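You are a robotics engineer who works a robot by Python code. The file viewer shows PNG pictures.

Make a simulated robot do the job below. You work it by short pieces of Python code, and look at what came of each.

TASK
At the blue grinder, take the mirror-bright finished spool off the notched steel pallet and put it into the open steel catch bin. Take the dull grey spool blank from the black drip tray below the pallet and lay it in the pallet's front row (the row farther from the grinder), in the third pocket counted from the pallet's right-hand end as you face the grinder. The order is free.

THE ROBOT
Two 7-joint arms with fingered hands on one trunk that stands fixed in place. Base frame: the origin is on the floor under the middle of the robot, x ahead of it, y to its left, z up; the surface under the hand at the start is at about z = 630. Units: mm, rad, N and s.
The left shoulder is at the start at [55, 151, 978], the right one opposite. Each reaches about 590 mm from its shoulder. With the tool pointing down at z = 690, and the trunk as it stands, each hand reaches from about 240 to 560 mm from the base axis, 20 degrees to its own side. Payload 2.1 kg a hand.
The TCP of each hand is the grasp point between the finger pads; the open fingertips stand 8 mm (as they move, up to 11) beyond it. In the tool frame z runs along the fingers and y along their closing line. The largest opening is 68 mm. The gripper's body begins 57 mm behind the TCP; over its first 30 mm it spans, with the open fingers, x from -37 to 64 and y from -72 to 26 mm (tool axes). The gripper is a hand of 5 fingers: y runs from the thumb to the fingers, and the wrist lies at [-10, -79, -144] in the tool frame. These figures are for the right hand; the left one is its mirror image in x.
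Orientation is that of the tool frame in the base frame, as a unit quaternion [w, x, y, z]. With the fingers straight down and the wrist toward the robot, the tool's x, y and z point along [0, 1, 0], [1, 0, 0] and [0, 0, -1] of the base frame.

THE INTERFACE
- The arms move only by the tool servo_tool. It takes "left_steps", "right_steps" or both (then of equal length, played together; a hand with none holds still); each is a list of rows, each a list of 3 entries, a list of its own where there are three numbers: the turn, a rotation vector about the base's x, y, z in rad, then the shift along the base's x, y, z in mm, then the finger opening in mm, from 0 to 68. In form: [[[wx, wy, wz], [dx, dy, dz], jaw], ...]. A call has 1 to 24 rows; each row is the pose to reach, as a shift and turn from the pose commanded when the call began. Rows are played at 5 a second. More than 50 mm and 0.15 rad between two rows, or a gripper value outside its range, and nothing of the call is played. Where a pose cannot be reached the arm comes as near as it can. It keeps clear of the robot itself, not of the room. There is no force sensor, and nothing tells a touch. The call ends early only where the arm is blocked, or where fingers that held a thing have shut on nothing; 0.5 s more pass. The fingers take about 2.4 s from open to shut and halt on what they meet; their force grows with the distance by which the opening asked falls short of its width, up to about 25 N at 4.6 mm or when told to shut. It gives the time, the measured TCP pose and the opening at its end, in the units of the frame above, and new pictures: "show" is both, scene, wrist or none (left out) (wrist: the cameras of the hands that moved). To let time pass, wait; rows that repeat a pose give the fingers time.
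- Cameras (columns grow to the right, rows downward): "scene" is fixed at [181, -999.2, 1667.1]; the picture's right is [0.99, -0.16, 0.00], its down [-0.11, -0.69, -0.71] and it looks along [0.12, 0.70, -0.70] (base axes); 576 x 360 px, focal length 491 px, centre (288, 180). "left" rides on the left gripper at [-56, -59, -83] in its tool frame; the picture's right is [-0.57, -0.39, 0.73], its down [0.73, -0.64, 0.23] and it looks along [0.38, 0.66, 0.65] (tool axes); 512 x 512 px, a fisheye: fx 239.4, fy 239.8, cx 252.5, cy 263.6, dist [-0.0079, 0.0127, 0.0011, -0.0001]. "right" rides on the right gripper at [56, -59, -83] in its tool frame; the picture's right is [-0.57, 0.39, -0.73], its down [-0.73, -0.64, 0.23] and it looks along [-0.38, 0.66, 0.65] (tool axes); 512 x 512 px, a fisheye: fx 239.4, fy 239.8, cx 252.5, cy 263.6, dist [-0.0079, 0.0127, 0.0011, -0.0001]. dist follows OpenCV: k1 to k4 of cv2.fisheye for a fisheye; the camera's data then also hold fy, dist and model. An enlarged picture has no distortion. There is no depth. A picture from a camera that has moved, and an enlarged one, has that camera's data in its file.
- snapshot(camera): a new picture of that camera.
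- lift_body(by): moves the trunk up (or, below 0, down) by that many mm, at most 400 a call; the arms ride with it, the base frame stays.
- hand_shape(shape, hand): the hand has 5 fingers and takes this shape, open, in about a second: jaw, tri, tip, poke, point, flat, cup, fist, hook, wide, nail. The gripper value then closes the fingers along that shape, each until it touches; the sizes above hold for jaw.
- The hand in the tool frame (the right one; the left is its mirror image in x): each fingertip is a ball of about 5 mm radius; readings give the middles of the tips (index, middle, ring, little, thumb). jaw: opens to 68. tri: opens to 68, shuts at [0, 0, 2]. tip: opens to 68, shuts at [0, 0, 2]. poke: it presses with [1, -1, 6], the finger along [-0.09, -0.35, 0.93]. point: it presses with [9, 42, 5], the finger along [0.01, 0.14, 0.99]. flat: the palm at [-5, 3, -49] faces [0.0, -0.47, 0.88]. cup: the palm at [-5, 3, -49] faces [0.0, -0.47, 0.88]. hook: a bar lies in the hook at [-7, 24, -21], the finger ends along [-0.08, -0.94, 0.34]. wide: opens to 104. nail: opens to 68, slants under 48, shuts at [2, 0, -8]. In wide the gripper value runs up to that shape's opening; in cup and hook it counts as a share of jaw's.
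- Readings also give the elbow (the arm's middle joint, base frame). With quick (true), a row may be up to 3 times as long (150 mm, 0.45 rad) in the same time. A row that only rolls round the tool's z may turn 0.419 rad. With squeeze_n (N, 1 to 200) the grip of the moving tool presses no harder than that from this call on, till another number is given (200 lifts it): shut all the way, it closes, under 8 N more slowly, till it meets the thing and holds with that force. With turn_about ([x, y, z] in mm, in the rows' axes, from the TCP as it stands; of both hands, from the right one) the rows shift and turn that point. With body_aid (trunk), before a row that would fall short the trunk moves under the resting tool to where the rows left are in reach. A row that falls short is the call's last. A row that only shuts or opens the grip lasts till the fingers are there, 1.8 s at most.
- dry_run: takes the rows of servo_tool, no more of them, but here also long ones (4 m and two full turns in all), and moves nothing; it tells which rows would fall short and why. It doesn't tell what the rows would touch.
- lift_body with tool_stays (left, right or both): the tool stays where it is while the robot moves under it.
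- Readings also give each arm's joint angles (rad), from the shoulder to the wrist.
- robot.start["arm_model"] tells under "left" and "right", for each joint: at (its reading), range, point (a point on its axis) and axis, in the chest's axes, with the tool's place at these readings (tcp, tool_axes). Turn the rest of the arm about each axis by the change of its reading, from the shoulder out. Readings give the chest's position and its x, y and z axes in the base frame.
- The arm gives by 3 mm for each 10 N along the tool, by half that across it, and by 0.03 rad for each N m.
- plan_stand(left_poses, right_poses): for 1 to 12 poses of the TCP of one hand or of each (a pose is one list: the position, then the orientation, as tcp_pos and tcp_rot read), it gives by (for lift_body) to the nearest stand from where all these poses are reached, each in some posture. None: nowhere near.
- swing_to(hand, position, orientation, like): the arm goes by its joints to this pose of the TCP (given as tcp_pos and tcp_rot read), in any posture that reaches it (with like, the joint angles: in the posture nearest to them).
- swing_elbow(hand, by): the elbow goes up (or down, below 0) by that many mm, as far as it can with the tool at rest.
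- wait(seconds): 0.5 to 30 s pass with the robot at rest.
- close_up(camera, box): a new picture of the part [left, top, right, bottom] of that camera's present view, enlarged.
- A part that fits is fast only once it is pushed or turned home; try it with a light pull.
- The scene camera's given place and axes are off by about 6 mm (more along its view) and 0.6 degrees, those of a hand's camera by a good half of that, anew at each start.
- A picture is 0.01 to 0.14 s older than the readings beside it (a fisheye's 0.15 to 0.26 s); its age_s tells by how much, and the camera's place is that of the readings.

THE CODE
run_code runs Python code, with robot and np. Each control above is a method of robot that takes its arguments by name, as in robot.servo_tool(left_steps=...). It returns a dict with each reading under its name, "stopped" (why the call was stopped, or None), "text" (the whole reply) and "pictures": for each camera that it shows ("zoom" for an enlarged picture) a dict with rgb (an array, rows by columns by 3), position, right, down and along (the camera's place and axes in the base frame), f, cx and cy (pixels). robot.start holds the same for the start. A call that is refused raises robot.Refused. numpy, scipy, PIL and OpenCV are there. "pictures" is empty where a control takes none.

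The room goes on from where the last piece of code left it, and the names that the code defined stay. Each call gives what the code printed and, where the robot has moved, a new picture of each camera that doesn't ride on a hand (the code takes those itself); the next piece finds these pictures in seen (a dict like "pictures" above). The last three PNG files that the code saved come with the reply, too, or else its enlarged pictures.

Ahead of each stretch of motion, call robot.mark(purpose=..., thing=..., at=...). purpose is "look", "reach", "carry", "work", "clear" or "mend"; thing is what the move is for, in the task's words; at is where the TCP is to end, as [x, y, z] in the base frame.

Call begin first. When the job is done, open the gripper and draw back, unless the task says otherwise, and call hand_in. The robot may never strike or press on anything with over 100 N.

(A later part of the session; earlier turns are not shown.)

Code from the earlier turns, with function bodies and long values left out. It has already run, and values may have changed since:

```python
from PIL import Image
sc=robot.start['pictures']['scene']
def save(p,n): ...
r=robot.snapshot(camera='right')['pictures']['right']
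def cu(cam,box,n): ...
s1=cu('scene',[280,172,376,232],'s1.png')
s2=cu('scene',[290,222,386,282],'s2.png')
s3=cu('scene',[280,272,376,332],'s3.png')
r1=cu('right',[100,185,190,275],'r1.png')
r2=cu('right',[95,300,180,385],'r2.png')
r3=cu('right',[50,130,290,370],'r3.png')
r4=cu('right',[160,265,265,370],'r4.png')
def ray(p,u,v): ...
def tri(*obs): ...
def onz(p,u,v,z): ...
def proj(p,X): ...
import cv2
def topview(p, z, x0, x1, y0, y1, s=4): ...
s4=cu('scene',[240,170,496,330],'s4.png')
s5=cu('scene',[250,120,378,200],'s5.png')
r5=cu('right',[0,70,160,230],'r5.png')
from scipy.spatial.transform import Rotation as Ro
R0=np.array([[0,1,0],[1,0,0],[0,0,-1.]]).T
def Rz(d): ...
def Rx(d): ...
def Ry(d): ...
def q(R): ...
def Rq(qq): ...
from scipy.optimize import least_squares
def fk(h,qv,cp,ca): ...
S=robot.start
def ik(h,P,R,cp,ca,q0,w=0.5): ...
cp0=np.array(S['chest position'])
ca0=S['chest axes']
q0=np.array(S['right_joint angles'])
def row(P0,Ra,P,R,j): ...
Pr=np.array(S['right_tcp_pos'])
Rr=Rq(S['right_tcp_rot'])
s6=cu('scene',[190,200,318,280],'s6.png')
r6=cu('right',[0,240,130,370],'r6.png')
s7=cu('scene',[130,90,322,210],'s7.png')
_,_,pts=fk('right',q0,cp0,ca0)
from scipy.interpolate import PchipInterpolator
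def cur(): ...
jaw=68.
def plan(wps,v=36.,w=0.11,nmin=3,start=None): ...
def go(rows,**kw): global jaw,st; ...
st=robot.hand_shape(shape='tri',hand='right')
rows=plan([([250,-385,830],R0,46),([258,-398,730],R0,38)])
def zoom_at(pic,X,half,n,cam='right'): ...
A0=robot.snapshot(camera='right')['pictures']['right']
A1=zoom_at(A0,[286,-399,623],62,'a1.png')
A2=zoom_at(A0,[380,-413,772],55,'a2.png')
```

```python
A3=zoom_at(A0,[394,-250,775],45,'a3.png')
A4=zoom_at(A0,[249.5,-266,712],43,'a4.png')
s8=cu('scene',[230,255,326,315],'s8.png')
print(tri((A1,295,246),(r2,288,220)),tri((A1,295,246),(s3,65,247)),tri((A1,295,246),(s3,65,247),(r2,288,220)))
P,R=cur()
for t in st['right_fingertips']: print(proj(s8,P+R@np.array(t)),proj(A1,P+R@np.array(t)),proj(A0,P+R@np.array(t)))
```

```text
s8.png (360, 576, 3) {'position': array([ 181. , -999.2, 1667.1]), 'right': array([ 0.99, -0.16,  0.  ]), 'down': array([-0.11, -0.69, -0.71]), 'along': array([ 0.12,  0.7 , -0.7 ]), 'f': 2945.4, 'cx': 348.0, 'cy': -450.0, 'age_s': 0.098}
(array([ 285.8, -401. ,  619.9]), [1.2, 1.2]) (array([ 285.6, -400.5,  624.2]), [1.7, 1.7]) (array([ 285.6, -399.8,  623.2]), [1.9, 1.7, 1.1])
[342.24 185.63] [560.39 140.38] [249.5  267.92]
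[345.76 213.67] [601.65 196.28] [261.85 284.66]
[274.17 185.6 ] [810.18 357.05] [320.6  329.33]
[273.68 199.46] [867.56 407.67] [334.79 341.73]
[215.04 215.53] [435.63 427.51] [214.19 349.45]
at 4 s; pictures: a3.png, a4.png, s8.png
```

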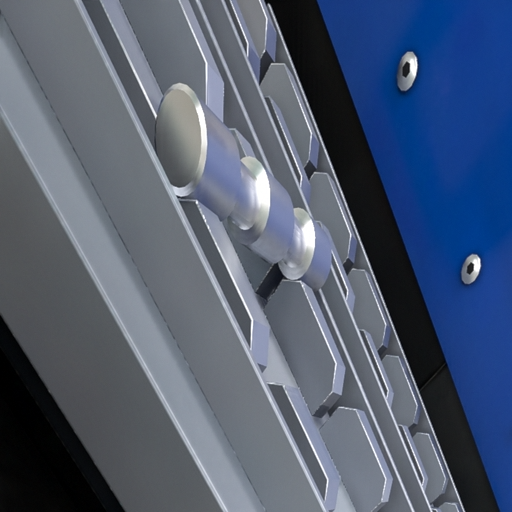

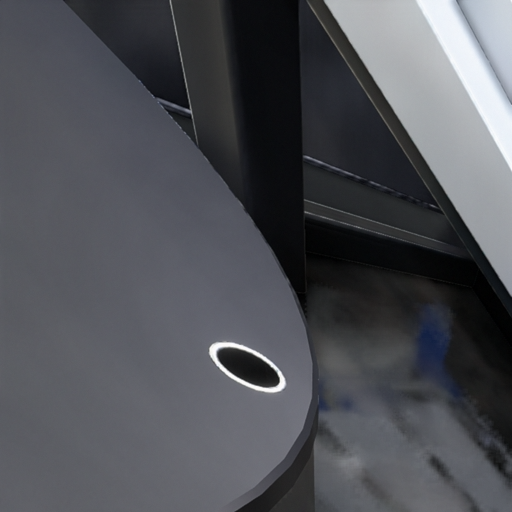

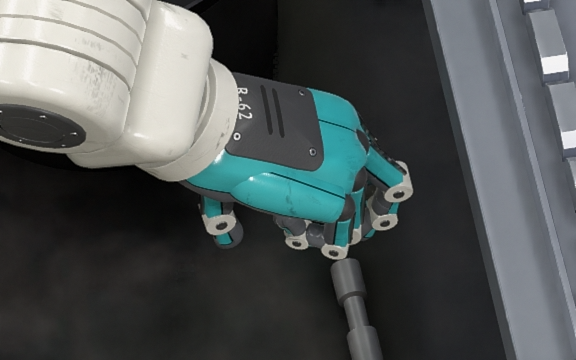

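```python
s9=cu('scene',[375,145,503,225],'s9.png')
s10=cu('scene',[395,225,539,315],'s10.png')
Image.fromarray(r3['rgb'][0:290,290:512]).resize((222*3,290*3),Image.BICUBIC).save('r3b.png')
rr3=[(329,35),(368,91),(403,141),(433,185),(460,225),(483,260)]
for a in [(A3,407,71),(A3,471,269),(A2,381,111),(A2,429,261)]:
    c=[(tri(a,(r3,*b)),b) for b in rr3];c.sort(key=lambda t:t[0][1][0]);print(c[0],proj(s9,c[0][0][0]),proj(s10,c[0][0][0]))
```

```text
s9.png (360, 576, 3) {'position': array([ 181. , -999.2, 1667.1]), 'right': array([ 0.99, -0.16,  0.  ]), 'down': array([-0.11, -0.69, -0.71]), 'along': array([ 0.12,  0.7 , -0.7 ]), 'f': 2209.1, 'cx': -391.5, 'cy': 157.5, 'age_s': 0.098}
s10.png (360, 576, 3) {'position': array([ 181. , -999.2, 1667.1]), 'right': array([ 0.99, -0.16,  0.  ]), 'down': array([-0.11, -0.69, -0.71]), 'along': array([ 0.12,  0.7 , -0.7 ]), 'f': 1963.6, 'cx': -428.0, 'cy': -180.0, 'age_s': 0.098}
((array([ 611.2, -171.5,  808. ]), [0.5, 0.5]), (368, 91)) [125.67 139.91] [  31.7  -195.64]
((array([ 612.3, -242.9,  808.1]), [0.2, 0.2]), (403, 141)) [171.36 230.94] [  72.31 -114.72]
((array([ 610.9, -454.9,  807.1]), [1.2, 1.2]), (483, 260)) [323.   556.13] [207.1  174.33]
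((array([ 599.9, -485.8,  806.3]), [33.8, 33.8]), (483, 260)) [326.19 615.55] [209.93 227.15]
at 4 s; pictures: s9.png, s10.png, r3b.png
```

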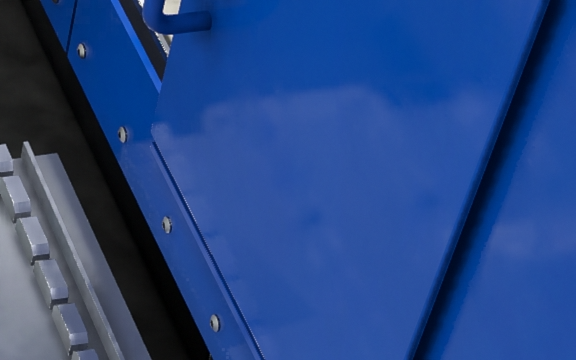

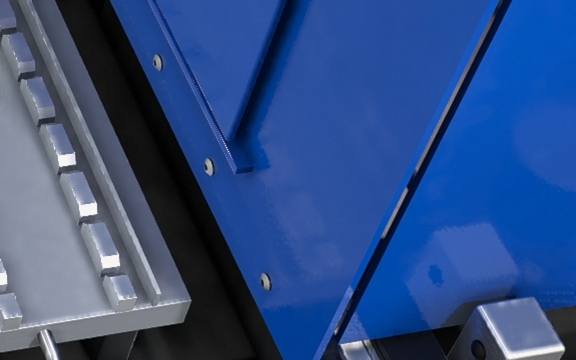

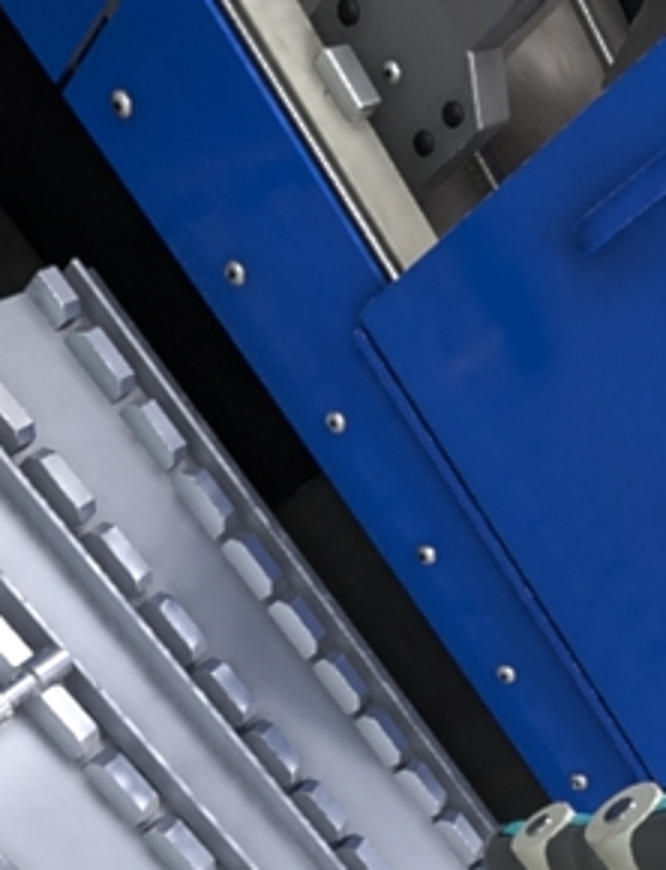

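```python
for p in (s1,s2,s3,s4,s5,s6,s7,s8,s9,s10,sc): p['stn']='S'
for p in (r,r1,r2,r3,r4,r5,r6): p['stn']='0'
for p in (A0,A1,A2,A3,A4): p['stn']='A'
def b3(u,v): return (r3,290+(u+.5)/3-.5,(v+.5)/3-.5)
OBS={
'bl_a':[(s3,48,178),(r2,230,179),(A1,197,158)],
'bl_m':[(s3,65,247),(r2,288,220),(A1,295,246)],
'bl_b':[(s3,84,321),(r2,344,258),(A1,379,321)],
'd1':[(s6,155,107),(r6,76,96)],'d2':[(s6,320,85),(r6,206,30),(r3,39,283)],'d3':[(s6,344,215),(r6,279,84),(r3,150,365),(A4,247,367)],'d4':[(s6,170,240),(r6,189,155),(r3,13.5,472)],
'f_end':[(A3,180,140),(r1,197,332),(s1,168,295)],
'f_m':[(s1,266,282),(r1,290,265)],'f_a':[(s1,189,293),(r1,219,318)],'f_b':[(s1,344,273),(r1,355,217)],
'v0':[(s9,81,50),b3(120,102)],
'v1':[(s9,121,134),b3(233,271),(A3,407,71)],
'v2':[(s9,166,224),b3(334,421),(A3,471,269)],
'v3':[(s9,214,323),b3(425,554)],
'v4':[(s10,156.5,62),b3(505,674)],
'v5':[(s10,208,167),b3(578,781),(A2,381,111)],
'v6':[(s10,265,282),(A2,429,261)],
'pc':[(s1,41,122),(r3,96,171)],
'b1':[(s5,109,301),(r5,214,441)],'b4':[(s5,367,42),(r5,274,227)],
}
P,R=cur()
thA=P+R@np.array(st['right_fingertips'][4]);th0=Pr+Rr@np.array(S['right_fingertips'][4])
FIX=[(A1,432,432,thA,1.0),(s8,229,235,thA,1.5),(s7,354,250,th0,2.0)]
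LEVEL=[['v0','v1','v2','v3','v4','v5','v6'],['d1','d2','d3','d4'],['bl_a','bl_m','bl_b'],['f_end','f_m','f_a','f_b']]
CAL={}
def corr(p,cal=None):
    cal=CAL if cal is None else cal
    C=np.array([p['right'],p['down'],p['along']],float).T;pos=np.array(p['position'],float)
    m=cal['S'] if p.get('stn')=='S' else cal['M']
    pos=pos+C@m[:3];C=C@Ro.from_rotvec(m[3:]).as_matrix()
    if p.get('stn') in cal and p.get('stn')!='S':
        e=cal[p['stn']];pos=pos+e[:3];C=Ro.from_rotvec(e[3:]).as_matrix()@C
    o=dict(p);o.update(position=pos,right=C[:,0],down=C[:,1],along=C[:,2]);return o
def BA(show=True):
    global CAL,PT
    names=list(OBS);stn=['S','M']+sorted({o[0]['stn'] for v in OBS.values() for o in v}-{'S'})
    x0=np.r_[np.zeros(6*len(stn)),np.concatenate([tri(*OBS[n])[0] for n in names])]
    def un(x): return {s:x[6*i:6*i+6] for i,s in enumerate(stn)},{n:x[6*len(stn)+3*i:6*len(stn)+3*i+3] for i,n in enumerate(names)}
    def f(x):
        cal,pt=un(x);res=[];cache={}
        def cc(p):
            if id(p) not in cache: cache[id(p)]=corr(p,cal)
            return cache[id(p)]
        for n in names:
            for p,u,v in OBS[n]: res+=list((proj(cc(p),pt[n])-[u+.5,v+.5])/1.2)
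        for p,u,v,X,sg in FIX:
            o,d=ray(cc(p),u,v);res+=list(np.cross(X-o,d)/sg)
        for L in LEVEL:
            z=np.array([pt[n][2] for n in L]);res+=list((z-z.mean())/0.3)
        for s in stn:
            a,b={'S':(5,.008),'M':(2.5,.005)}.get(s,(.5,.002));res+=list(cal[s][:3]/a)+list(cal[s][3:]/b)
        return np.array(res)
    s=least_squares(f,x0,loss='soft_l1',f_scale=2,x_scale='jac');CAL,PT=un(s.x)
    sd=un(np.sqrt(np.diag(np.linalg.inv(s.jac.T@s.jac))))
    print('rms',np.sqrt(np.mean(s.fun**2)),'max',np.abs(s.fun).max())
    for k in CAL: print(k,CAL[k][:3],np.degrees(CAL[k][3:]),sd[0][k][:3])
    if show:
        for n in names: print(n,PT[n],sd[1][n])
BA()
```

```text
rms 0.4159742664410376 max 2.2577958173893022
S [-0.82 -7.43  2.82] [-0.19  0.04  1.03] [3.76 3.03 2.98]
M [ 0.79 -1.55 -2.52] [-0.14 -0.1  -0.27] [1.05 1.03 1.42]
0 [-0.28 -0.19  0.05] [-0.05  0.05 -0.02] [0.5  0.47 0.48]
A [0.27 0.25 0.04] [ 0.02 -0.01  0.03] [0.49 0.48 0.47]
bl_a [ 280.44 -366.52  629.84] [1.01 1.06 1.68]
bl_m [ 281.63 -398.33  629.93] [1.01 1.08 1.68]
bl_b [ 283.22 -430.02  629.66] [1.03 1.1  1.67]
d1 [ 154.11 -172.38  721.59] [1.31 1.37 1.63]
d2 [ 247.04 -173.32  721.58] [1.31 1.27 1.63]
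d3 [ 246.39 -266.2   721.57] [1.06 1.19 1.61]
d4 [ 153.7  -265.59  721.56] [1.06 1.22 1.62]
f_end [ 351.83 -249.55  777.36] [1.1  1.17 1.46]
f_m [ 391.61 -250.05  777.4 ] [1.16 1.28 1.5 ]
f_a [ 360.19 -250.01  777.4 ] [1.12 1.21 1.49]
f_b [ 423.71 -250.49  777.35] [1.23 1.38 1.5 ]
v0 [609.51 -99.11 808.62] [2.04 2.31 1.88]
v1 [ 608.63 -170.24  808.63] [1.87 2.13 1.88]
v2 [ 608.73 -240.82  808.64] [1.75 2.05 1.87]
v3 [ 608.27 -311.72  808.61] [1.67 2.12 1.88]
v4 [ 607.83 -382.16  808.61] [1.66 2.11 1.88]
v5 [ 607.79 -452.78  808.62] [1.64 2.   1.86]
v6 [ 607.73 -523.77  808.59] [1.72 2.05 1.87]
pc [ 321.2  -132.17  762.53] [1.48 1.63 2.23]
b1 [293.74 -99.23 754.84] [1.63 1.98 2.8 ]
b4 [485.48  62.97 788.84] [2.61 3.37 3.45]
at 4 s; pictures: none, as the robot has not moved
```

```python
robot.mark(purpose='reach',thing='dull grey spool blank',at=[282,-398,632])
Rb=Rz(2.5)@R0
rows=plan([([268,-398,695],Rz(1.5)@R0,36),([281.5,-398.3,662],Rb,34)],v=25)
o=go(rows)
def look(stn,n):
    p=robot.snapshot(camera='right')['pictures']['right'];save(p,n);p['tcp']=cur();p['stn']=stn;p['tips']=st['right_fingertips'];return p
def zm(pic,X,half,n):
    z=zoom_at(pic,X,half,n);z['stn']=pic['stn'];return z
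B0=look('B','b0.png')
B1=zm(B0,[281.6,-394,634],85,'b1.png')
s11=cu('scene',[240,275,336,335],'s11.png');s11['stn']='S'
for n in('bl_a','bl_m','bl_b'): print(proj(corr(B1),PT[n]))
P,R=cur()
for t in st['right_fingertips']: print(proj(corr(s11),P+R@np.array(t)),proj(corr(B1),P+R@np.array(t)))
```

```text
stopped None
time_s: 5.6
right_tcp_pos: [281.6, -398.8, 660.7]
right_tcp_rot: [-0.002, 0.692, 0.722, 0.001]
right_grip_width: 33.8
right_shape: tri
right_fingertips: [[6.3, 22.2, 3.5], [-5.7, 21.5, 2.4], [-15.5, -3.8, -36.2], [-23.5, -5.1, -39.8], [-0.1, -22.5, 2.0]]
right_joint angles: [-0.11, 0.663, 0.6, 1.491, 1.065, -1.084, -0.639]
right_elbow: [32.9, -296.5, 814.9]
right joints allow a turn about the tool's z of: [3.142, -1.047]
trunk travel left (down, up): [-220.0, 684.0]
chest position: [38.7, -2.5, 979.9]
chest axes: [[0.9874, 0.0003, -0.1585], [0.0, 1.0, 0.0019], [0.1585, -0.0019, 0.9874]]
s11.png (360, 576, 3) {'position': array([ 181. , -999.2, 1667.1]), 'right': array([ 0.99, -0.16,  0.  ]), 'down': array([-0.11, -0.69, -0.71]), 'along': array([ 0.12,  0.7 , -0.7 ]), 'f': 2945.4, 'cx': 288.0, 'cy': -570.0, 'age_s': 0.072}
[198.23 143.99]
[294.43 241.53]
[374.8  321.88]
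[356.82 169.69] [400.65 136.95]
[362.34 195.28] [432.68 175.4 ]
[303.52 177.44] [580.62 286.21]
[304.82 191.63] [620.8  321.96]
[248.04 204.89] [323.69 328.16]
at 6 s; pictures: scene, b0.png, b1.png, s11.png
```

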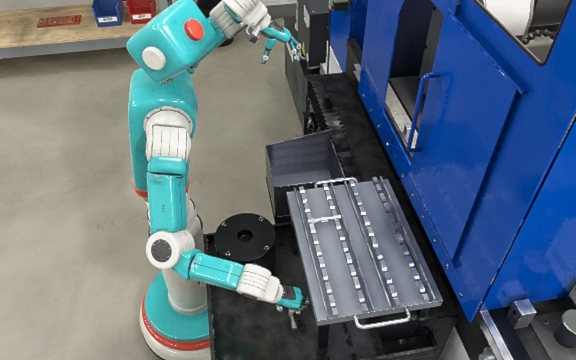

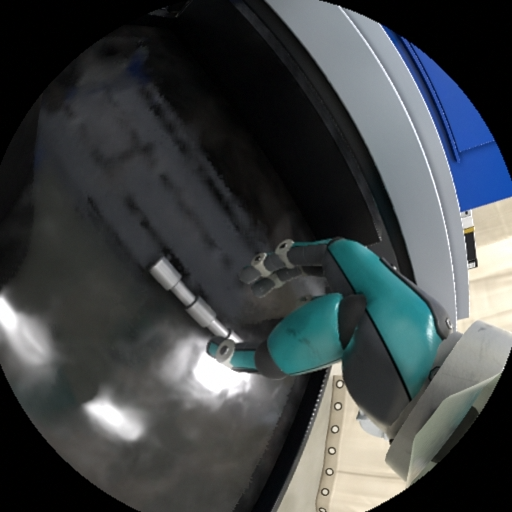

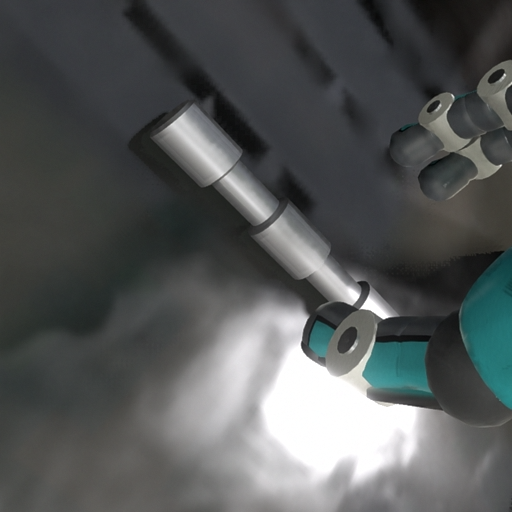

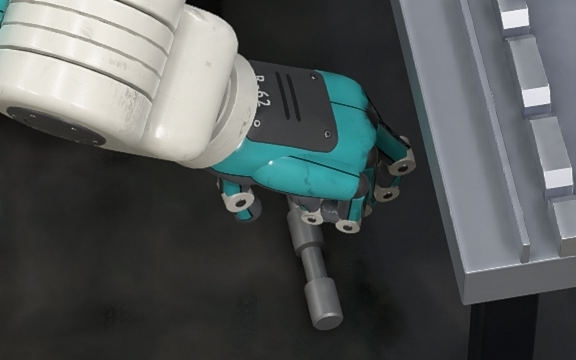

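```python
OBS['bl_a'].append((B1,198.5,143.5));OBS['bl_m'].append((B1,292,240))
tp=[P+R@np.array(t) for t in st['right_fingertips']]
FIX+=[(B1,408,146,tp[0],1.),(B1,438,181,tp[1],1.),(B1,328,334,tp[4],1.2),(s11,248,209,tp[4],1.5)]
BA()
def drawspool(p,c,d,L=80,D=14,ll=17,n=None,sc=2):
    p=corr(p);d=np.array(d,float);d/=np.linalg.norm(d);e1=np.cross(d,[0,0,1.]);e1/=np.linalg.norm(e1);e2=np.cross(d,e1)
    im=cv2.resize(p['rgb'],None,fx=sc,fy=sc,interpolation=cv2.INTER_CUBIC)
    for s in(-L/2,-L/2+ll,-ll/2,ll/2,L/2-ll,L/2):
        for a in np.linspace(0,2*np.pi,40):
            u=proj(p,c+d*s+D/2*(np.cos(a)*e1+np.sin(a)*e2))*sc;cv2.circle(im,(int(u[0]),int(u[1])),1,(255,0,0),-1)
    Image.fromarray(im).save(n)
drawspool(B1,PT['bl_m'],PT['bl_a']-PT['bl_b'],n='ov1.png')
drawspool(A3,PT['f_m'],PT['f_b']-PT['f_end'],n='ov2.png')
```

```text
rms 0.4286110292990137 max 2.074039796315058
S [-0.43 -7.86  3.33] [-0.17 -0.    0.95] [3.74 3.03 2.81]
M [-0.04 -2.48 -2.8 ] [-0.07 -0.15 -0.34] [0.73 0.75 1.12]
0 [-0.29 -0.2   0.07] [-0.04  0.05 -0.02] [0.5  0.47 0.48]
A [ 0.3   0.24 -0.03] [ 0.03 -0.01  0.03] [0.41 0.41 0.45]
B [-0.02  0.06  0.04] [-0.01  0.    0.02] [0.43 0.4  0.47]
bl_a [ 280.72 -365.15  629.24] [0.75 0.66 1.13]
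bl_m [ 281.91 -396.78  629.23] [0.74 0.68 1.11]
bl_b [ 283.58 -428.65  629.04] [0.77 0.73 1.12]
d1 [ 153.91 -171.06  721.14] [1.2  1.19 1.24]
d2 [ 246.91 -171.82  721.13] [1.19 1.02 1.24]
d3 [ 246.42 -264.71  721.13] [0.9  0.92 1.21]
d4 [ 153.67 -264.35  721.11] [0.91 1.01 1.23]
f_end [ 351.88 -247.92  777.  ] [0.95 0.83 0.98]
f_m [ 391.69 -248.34  777.02] [1.01 0.94 1.02]
f_a [ 360.25 -248.36  777.02] [0.97 0.87 1.02]
f_b [ 423.81 -248.72  776.97] [1.07 1.05 1.03]
v0 [609.61 -96.77 808.15] [1.87 2.   1.32]
v1 [ 608.82 -167.98  808.18] [1.68 1.81 1.31]
v2 [ 609.03 -238.64  808.19] [1.54 1.74 1.31]
v3 [ 608.68 -309.6   808.15] [1.44 1.83 1.32]
v4 [ 608.34 -380.12  808.15] [1.43 1.82 1.32]
v5 [ 608.41 -450.8   808.14] [1.4 1.7 1.3]
v6 [ 608.47 -521.84  808.11] [1.47 1.75 1.3 ]
pc [ 321.05 -130.5   762.12] [1.37 1.42 1.9 ]
b1 [293.52 -97.57 754.4 ] [1.53 1.81 2.53]
b4 [485.19  65.19 788.42] [2.48 3.18 3.13]
at 6 s; pictures: ov1.png, ov2.png
```

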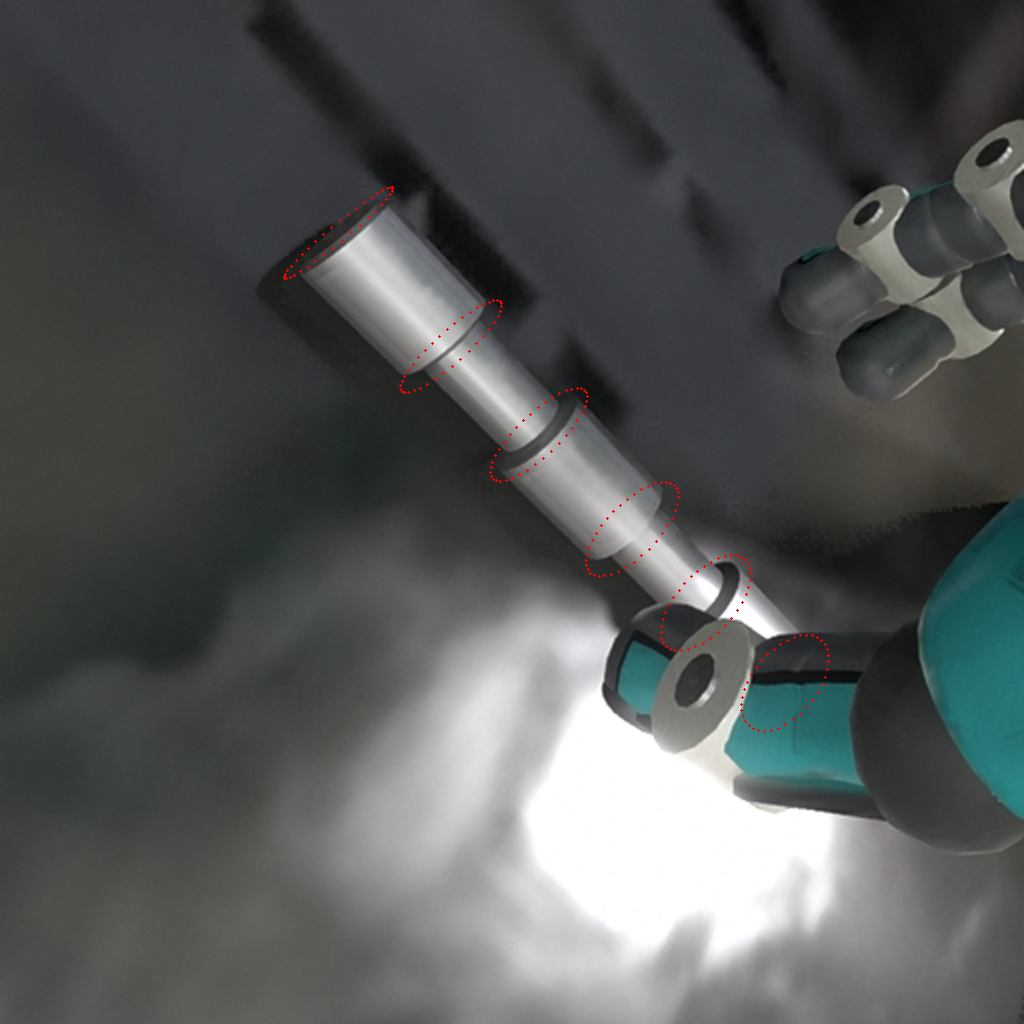

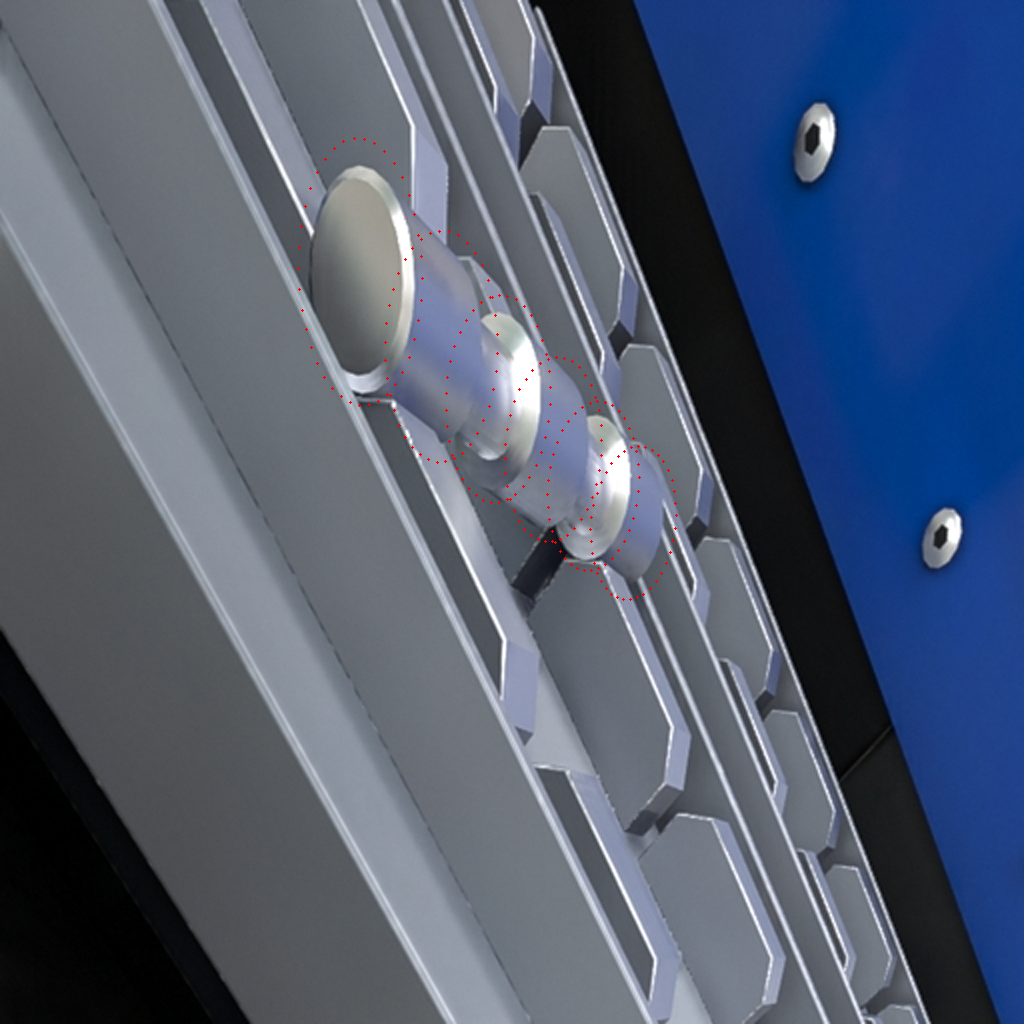

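```python
robot.mark(purpose='reach',thing='dull grey spool blank',at=[282,-397,631.7])
rows=plan([([282,-397.2,631.5],Rb,24)],v=14)
rows.append([rows[-1][0],rows[-1][1],0.])
o=go(rows,squeeze_n=10)
C0=look('C','c0.png')
C1=zm(C0,[281.6,-392,631],90,'c1.png')
s12=cu('scene',[240,280,336,340],'s12.png');s12['stn']='S'
for n in('bl_a','bl_m','bl_b'): print(proj(corr(C1),PT[n]))
```

```text
stopped None
time_s: 8.6
right_tcp_pos: [282.3, -396.7, 631.3]
right_tcp_rot: [0.003, 0.69, 0.724, 0.001]
right_grip_width: 7.4
right_shape: tri
right_fingertips: [[5.7, 7.6, 1.8], [-7.4, 7.2, 1.4], [-16.4, -5.1, -39.7], [-23.8, -4.9, -44.1], [0.3, -8.5, 1.4]]
right_joint angles: [-0.068, 0.627, 0.546, 1.37, 1.07, -0.995, -0.745]
right_elbow: [37.1, -287.8, 807.0]
right joints allow a turn about the tool's z of: [2.967, -0.873]
trunk travel left (down, up): [-220.0, 684.0]
chest position: [38.5, -2.2, 979.9]
chest axes: [[0.9874, 0.0002, -0.1583], [0.0, 1.0, 0.0016], [0.1583, -0.0016, 0.9874]]
s12.png (360, 576, 3) {'position': array([ 181. , -999.2, 1667.1]), 'right': array([ 0.99, -0.16,  0.  ]), 'down': array([-0.11, -0.69, -0.71]), 'along': array([ 0.12,  0.7 , -0.7 ]), 'f': 2945.4, 'cx': 288.0, 'cy': -600.0, 'age_s': 0.067}
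[185.32 141.55]
[282.81 253.06]
[363.47 343.43]
at 9 s; pictures: scene, c0.png, c1.png, s12.png
```

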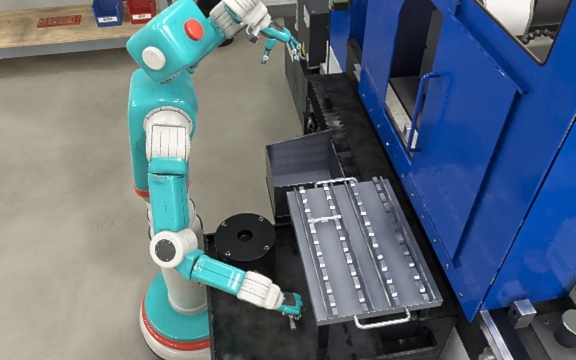

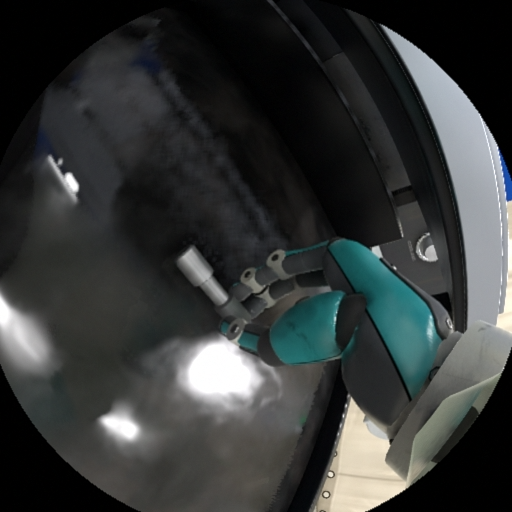

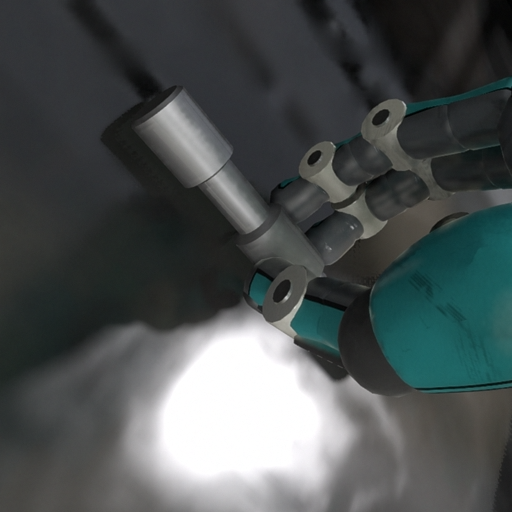

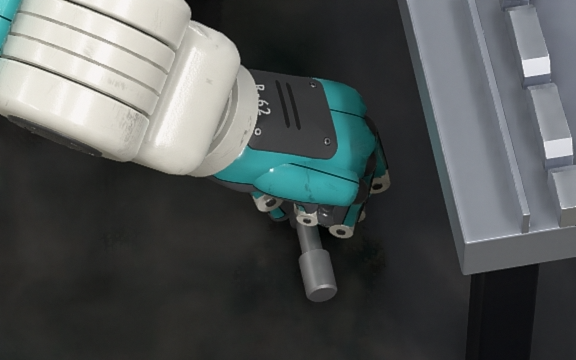

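```python
robot.mark(purpose='carry',thing='dull grey spool blank',at=[390,-408,779])
rows=plan([([281,-397,646],Rb,0),([272,-397,672],Rb,0)],v=14)
o=go(rows)
D0=look('D','d0.png')
P,R=cur()
D1=zm(D0,P+[-0.7,4.7,-0.3],90,'d1.png')
s13=cu('scene',[240,270,336,330],'s13.png');s13['stn']='S'
```

```text
stopped None
time_s: 10.2
right_tcp_pos: [272.1, -397.6, 672.6]
right_tcp_rot: [0.004, 0.693, 0.721, 0.0]
right_grip_width: 7.4
right_shape: tri
right_fingertips: [[5.3, 6.9, 2.7], [-7.7, 5.6, 1.6], [-16.4, -3.7, -43.2], [-24.0, -2.6, -46.6], [0.3, -8.5, 1.4]]
right_joint angles: [-0.182, 0.66, 0.653, 1.581, 1.073, -1.108, -0.604]
right_elbow: [18.2, -298.4, 818.0]
right joints allow a turn about the tool's z of: [3.491, -1.396]
trunk travel left (down, up): [-220.0, 684.0]
chest position: [38.6, -2.5, 979.9]
chest axes: [[0.9874, 0.0003, -0.1584], [0.0, 1.0, 0.002], [0.1584, -0.002, 0.9874]]
s13.png (360, 576, 3) {'position': array([ 181. , -999.2, 1667.1]), 'right': array([ 0.99, -0.16,  0.  ]), 'down': array([-0.11, -0.69, -0.71]), 'along': array([ 0.12,  0.7 , -0.7 ]), 'f': 2945.4, 'cx': 288.0, 'cy': -540.0, 'age_s': 0.098}
at 10 s; pictures: scene, d0.png, d1.png, s13.png
```

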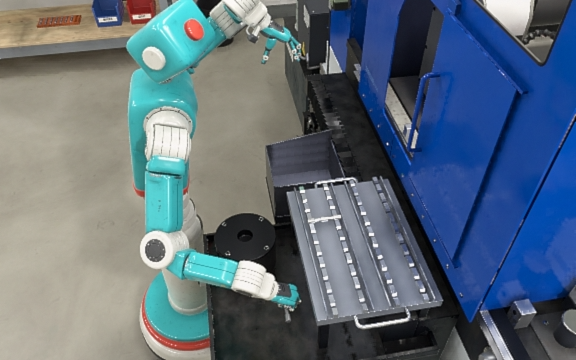

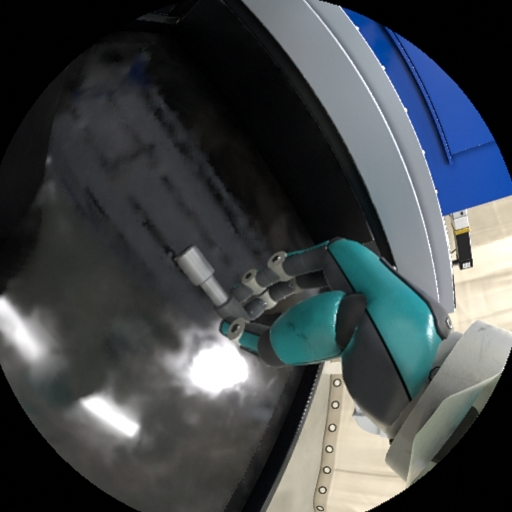

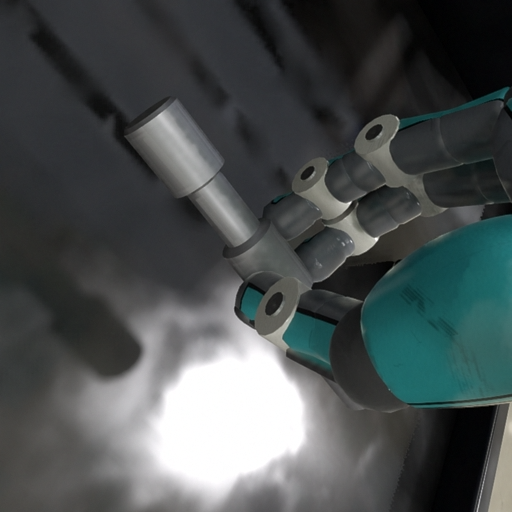

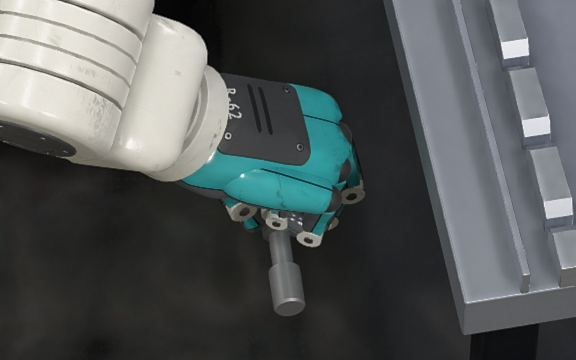

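```python
SEG=15.85
def fitspool(obs,c0,d0):
    d0=np.array(d0,float)
    def f(x):
        d=x[3:]/np.linalg.norm(x[3:]);res=[(np.linalg.norm(x[3:])-1)*100]
        for p,s,u,v in obs:
            res+=list((proj(corr(p),x[:3]+s*d)-[u+.5,v+.5])/(2.0 if p['stn']=='S' else 1.5))
        return res
    s=least_squares(f,np.r_[c0,d0]);print('res',s.fun)
    return s.x[:3],s.x[3:]/np.linalg.norm(s.x[3:])
P,R=C1['tcp']
c,d=fitspool([(C1,2.5*SEG,158,105),(C1,2*SEG,184,138),(C1,.5*SEG,259,224),(s12,-2*SEG,317,275),(s12,-2.5*SEG,321,292)],P,R[:,0]);print(R.T@(c-P),R.T@d)
P,R=cur()
c,d=fitspool([(D1,2.5*SEG,151,115),(D1,2*SEG,176,149),(D1,.5*SEG,247,238),(s13,-2*SEG,287,289),(s13,-2.5*SEG,290,306)],P,R[:,0]);print(R.T@(c-P),R.T@d)
drawspool(D1,c,d,79.3,11.4,SEG,'ov1.png')
a=topview(corr(r4),775,325,460,-500,-270,4);b=topview(corr(r1),775,325,460,-370,-140,4)
Image.fromarray(np.vstack([a,b])).save('top.png')
```

```text
res [ 0.    0.48  0.46  0.51 -0.49 -1.21  0.7   0.69 -0.95  0.15 -0.49]
[-0.61  0.36  3.9 ] [0.99 0.09 0.06]
res [-0.   -0.75  0.62 -0.19 -0.88  1.14 -0.39 -0.11  0.48 -0.72  0.87]
[-2.1  -0.28  6.21] [0.99 0.13 0.1 ]
at 10 s; pictures: ov1.png, top.png
```

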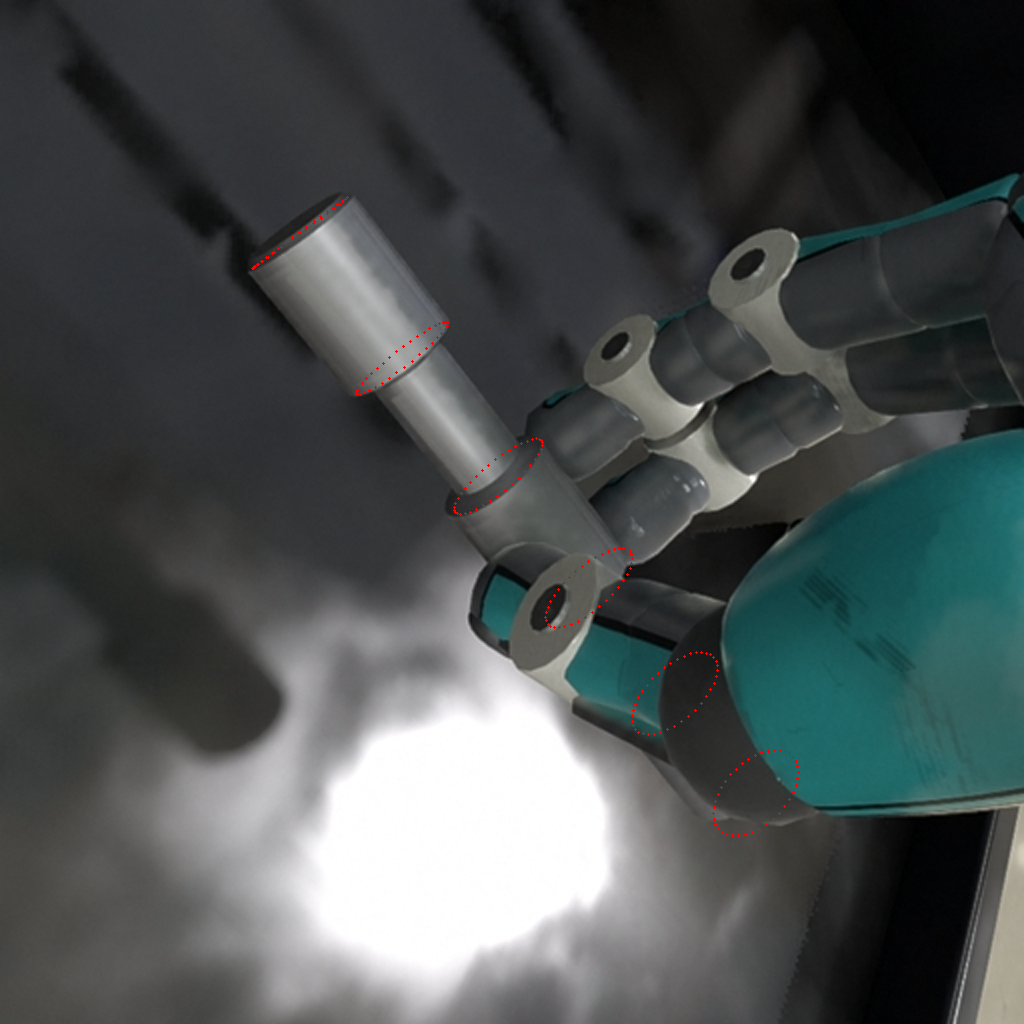

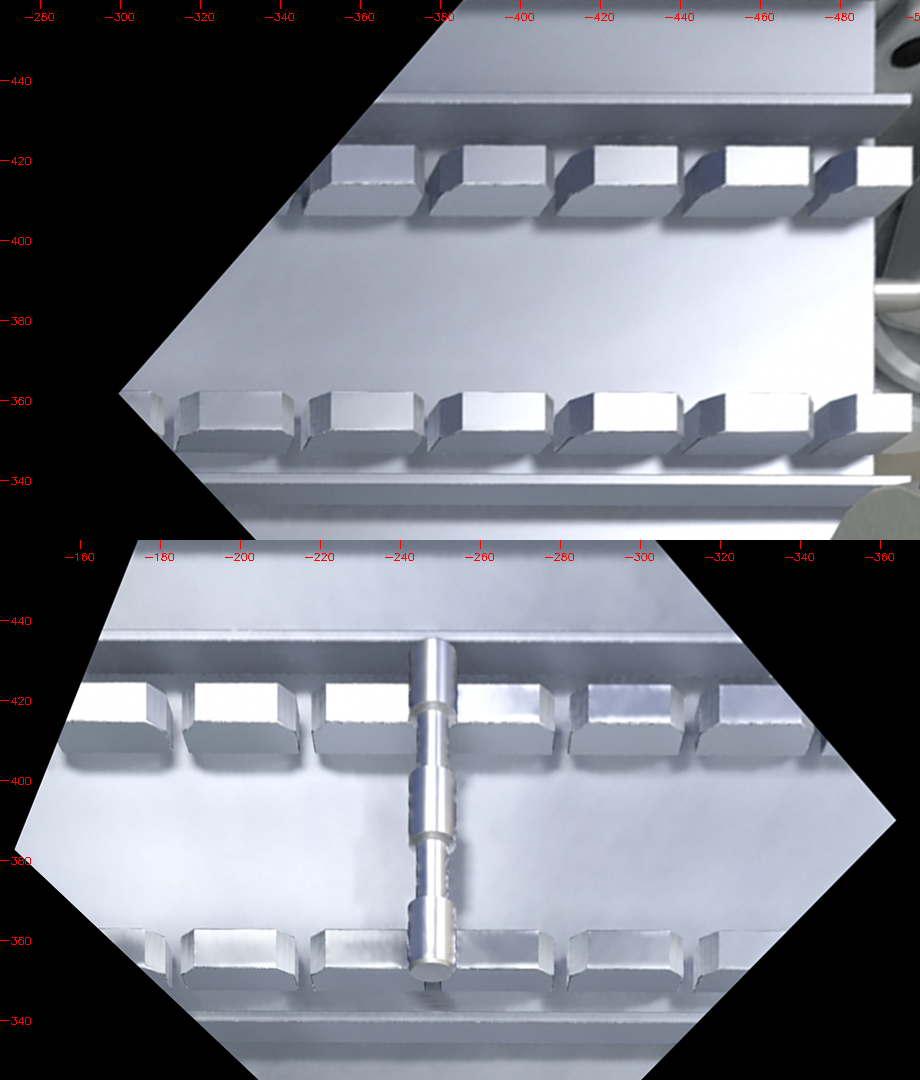

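```python
def toolview(p,ctr=(18,0,3),f=1300,W=760,H=460):
    # virtual pinhole view toward a tool point, with the tool's x horizontal
    P,R=p['tcp'];pc=corr(p);al=P+R@np.array(ctr,float)-pc['position'];al/=np.linalg.norm(al)
    rt=-R[:,0]-(-R[:,0]@al)*al;rt/=np.linalg.norm(rt);dn=np.cross(al,rt)
    U,V=np.meshgrid(np.arange(W)+.5-W/2,np.arange(H)+.5-H/2)
    Dd=U[...,None]/f*rt+V[...,None]/f*dn+al
    c=np.stack([Dd@pc['right'],Dd@pc['down'],Dd@pc['along']],-1)
    u=p['cx']+p['f']*c[...,0]/c[...,2]-.5;v=p['cy']+p['f']*c[...,1]/c[...,2]-.5
    return dict(rgb=cv2.remap(p['rgb'],u.astype('f4'),v.astype('f4'),cv2.INTER_CUBIC),position=pc['position'],right=rt,down=dn,along=al,f=f,cx=W/2,cy=H/2)
g=lambda im:(255*(im/255.)**0.6).astype('u1')
vc=toolview(C1);vd=toolview(D1)
Pb,Rbb=B1['tcp'];vb=toolview(B1,ctr=Rbb.T@(PT['bl_m']-Pb)+[18,0,0])
Image.fromarray(g(np.vstack([vc['rgb'],vd['rgb']]))).save('cmp.png')
Image.fromarray(g(vb['rgb'])).save('cmpb.png')
Image.fromarray(g(np.stack([vc['rgb'][...,1],vd['rgb'][...,1],vd['rgb'][...,1]],-1))).save('cmp2.png')
```

```text
at 10 s; pictures: cmp.png, cmpb.png, cmp2.png
```

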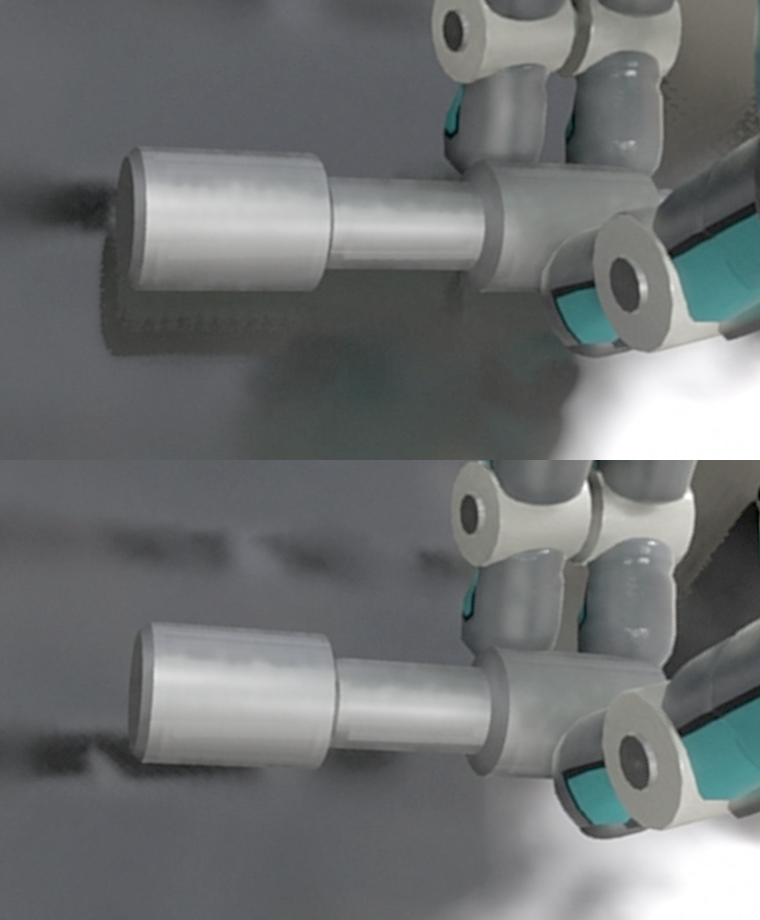

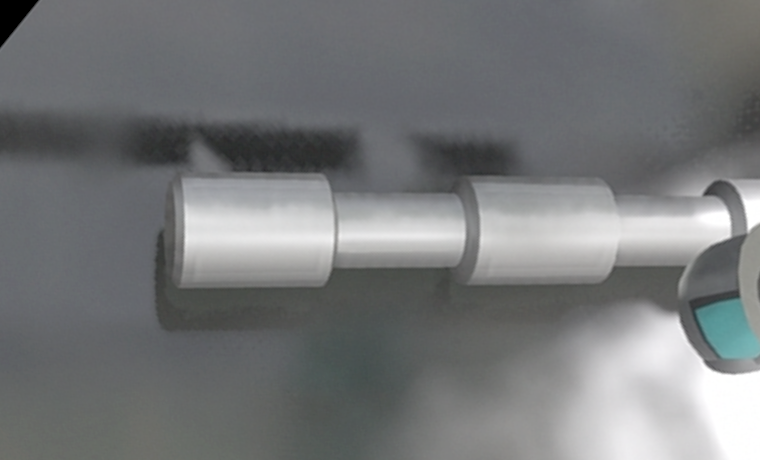

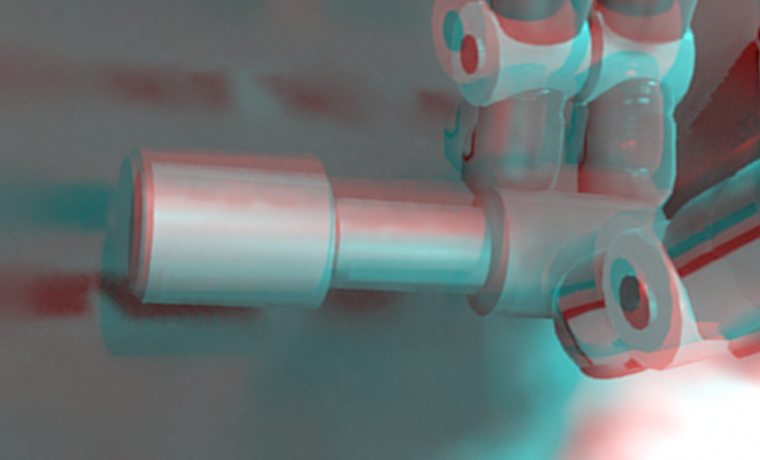

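```python
robot.mark(purpose='carry',thing='dull grey spool blank',at=[389,-412.5,780])
rows=plan([([258,-398,730],Rz(0)@R0,0),([264,-400,797],Rz(-14)@R0,0),([322,-406,828],Rz(-55)@R0,0),([389,-412.5,806],Rz(-86)@R0,0)],v=28,w=0.105)
dr=robot.dry_run(right_steps=rows)['text'];print(len(rows),dr)
if dr.startswith('every'):
    o=go(rows)
    E0=look('E','e0.png');P,R=cur()
    E1=zm(E0,P+[6,0,-10],100,'e1.png')
    u,v=proj(corr(sc),P+[0,0,-10]);s14=cu('scene',[int(u)-48,int(v)-30,int(u)+48,int(v)+30],'s14.png');s14['stn']='S'
```

```text
19 every row is in reach
right fingertips at the last pose, as now bent (base frame): [[395.0, -419.0, 804.0], [383.0, -419.0, 804.0], [372.0, -409.0, 849.0], [365.0, -411.0, 853.0], [388.0, -403.0, 804.0]]
stopped stopped in row 6 (right hand): the held thing left the tool; the commanded pose is now the measured one
time_s: 11.7
right_tcp_pos: [263.2, -401.6, 796.7]
right_tcp_rot: [-0.004, 0.79, 0.613, -0.001]
right_grip_width: 0.0
right_shape: tri
right_fingertips: [[6.1, 3.5, 1.9], [-5.6, 1.2, 2.7], [-17.1, -5.4, -35.5], [-23.5, -5.5, -41.0], [0.9, -1.9, 2.5]]
right_joint angles: [-0.258, 0.817, 0.93, 1.977, 1.009, -1.475, -0.005]
right_elbow: [12.8, -325.3, 844.3]
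right joints allow a turn about the tool's z of: [1.222, -1.92]
trunk travel left (down, up): [-220.0, 684.0]
chest position: [38.6, -2.5, 979.9]
chest axes: [[0.9874, 0.0003, -0.1584], [0.0, 1.0, 0.0019], [0.1584, -0.0019, 0.9874]]
stopped in row 6 (right hand): the held thing left the tool; the commanded pose is now the measured one
s14.png (360, 576, 3) {'position': array([ 181. , -999.2, 1667.1]), 'right': array([ 0.99, -0.16,  0.  ]), 'down': array([-0.11, -0.69, -0.71]), 'along': array([ 0.12,  0.7 , -0.7 ]), 'f': 2945.4, 'cx': 324.0, 'cy': -408.0, 'age_s': 0.096}
at 12 s; pictures: scene, e0.png, e1.png, s14.png
```

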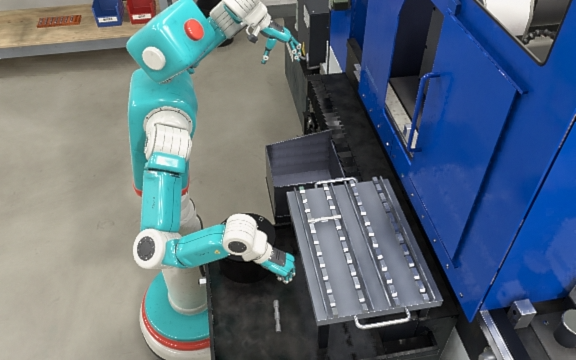

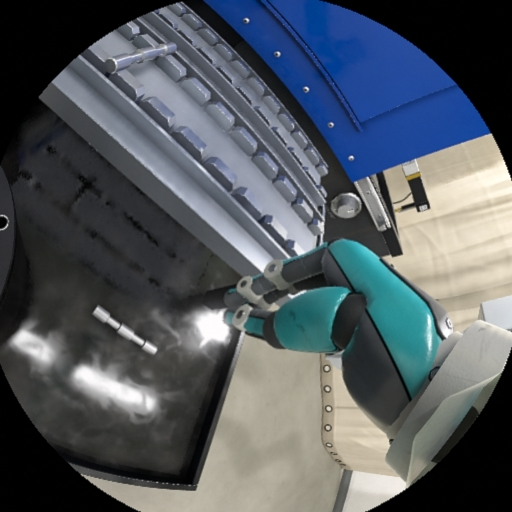

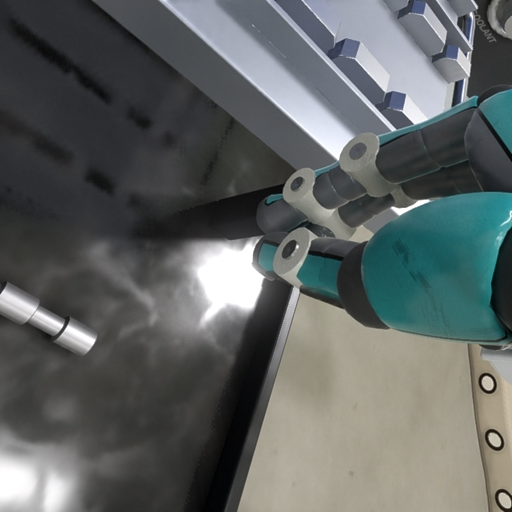

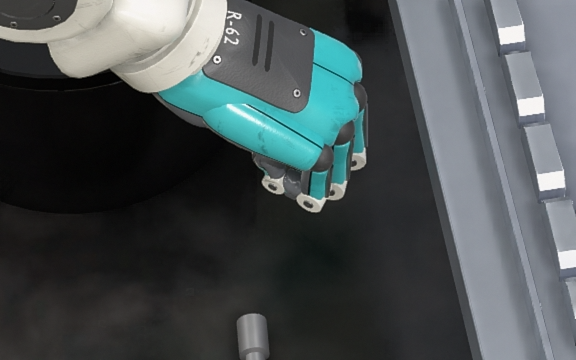

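```python
X=onz(corr(E0),125,331,628);print(X)
E2=zm(E0,X,48,'e2.png')
s15=cu('scene',[230,286,326,346],'s15.png');s15['stn']='S'
E3=zm(E0,PT['f_m'],45,'e3.png')
```

```text
[ 252.5 -397.5  628. ]
s15.png (360, 576, 3) {'position': array([ 181. , -999.2, 1667.1]), 'right': array([ 0.99, -0.16,  0.  ]), 'down': array([-0.11, -0.69, -0.71]), 'along': array([ 0.12,  0.7 , -0.7 ]), 'f': 2945.4, 'cx': 348.0, 'cy': -636.0, 'age_s': 0.096}
at 12 s; pictures: e2.png, s15.png, e3.png
```

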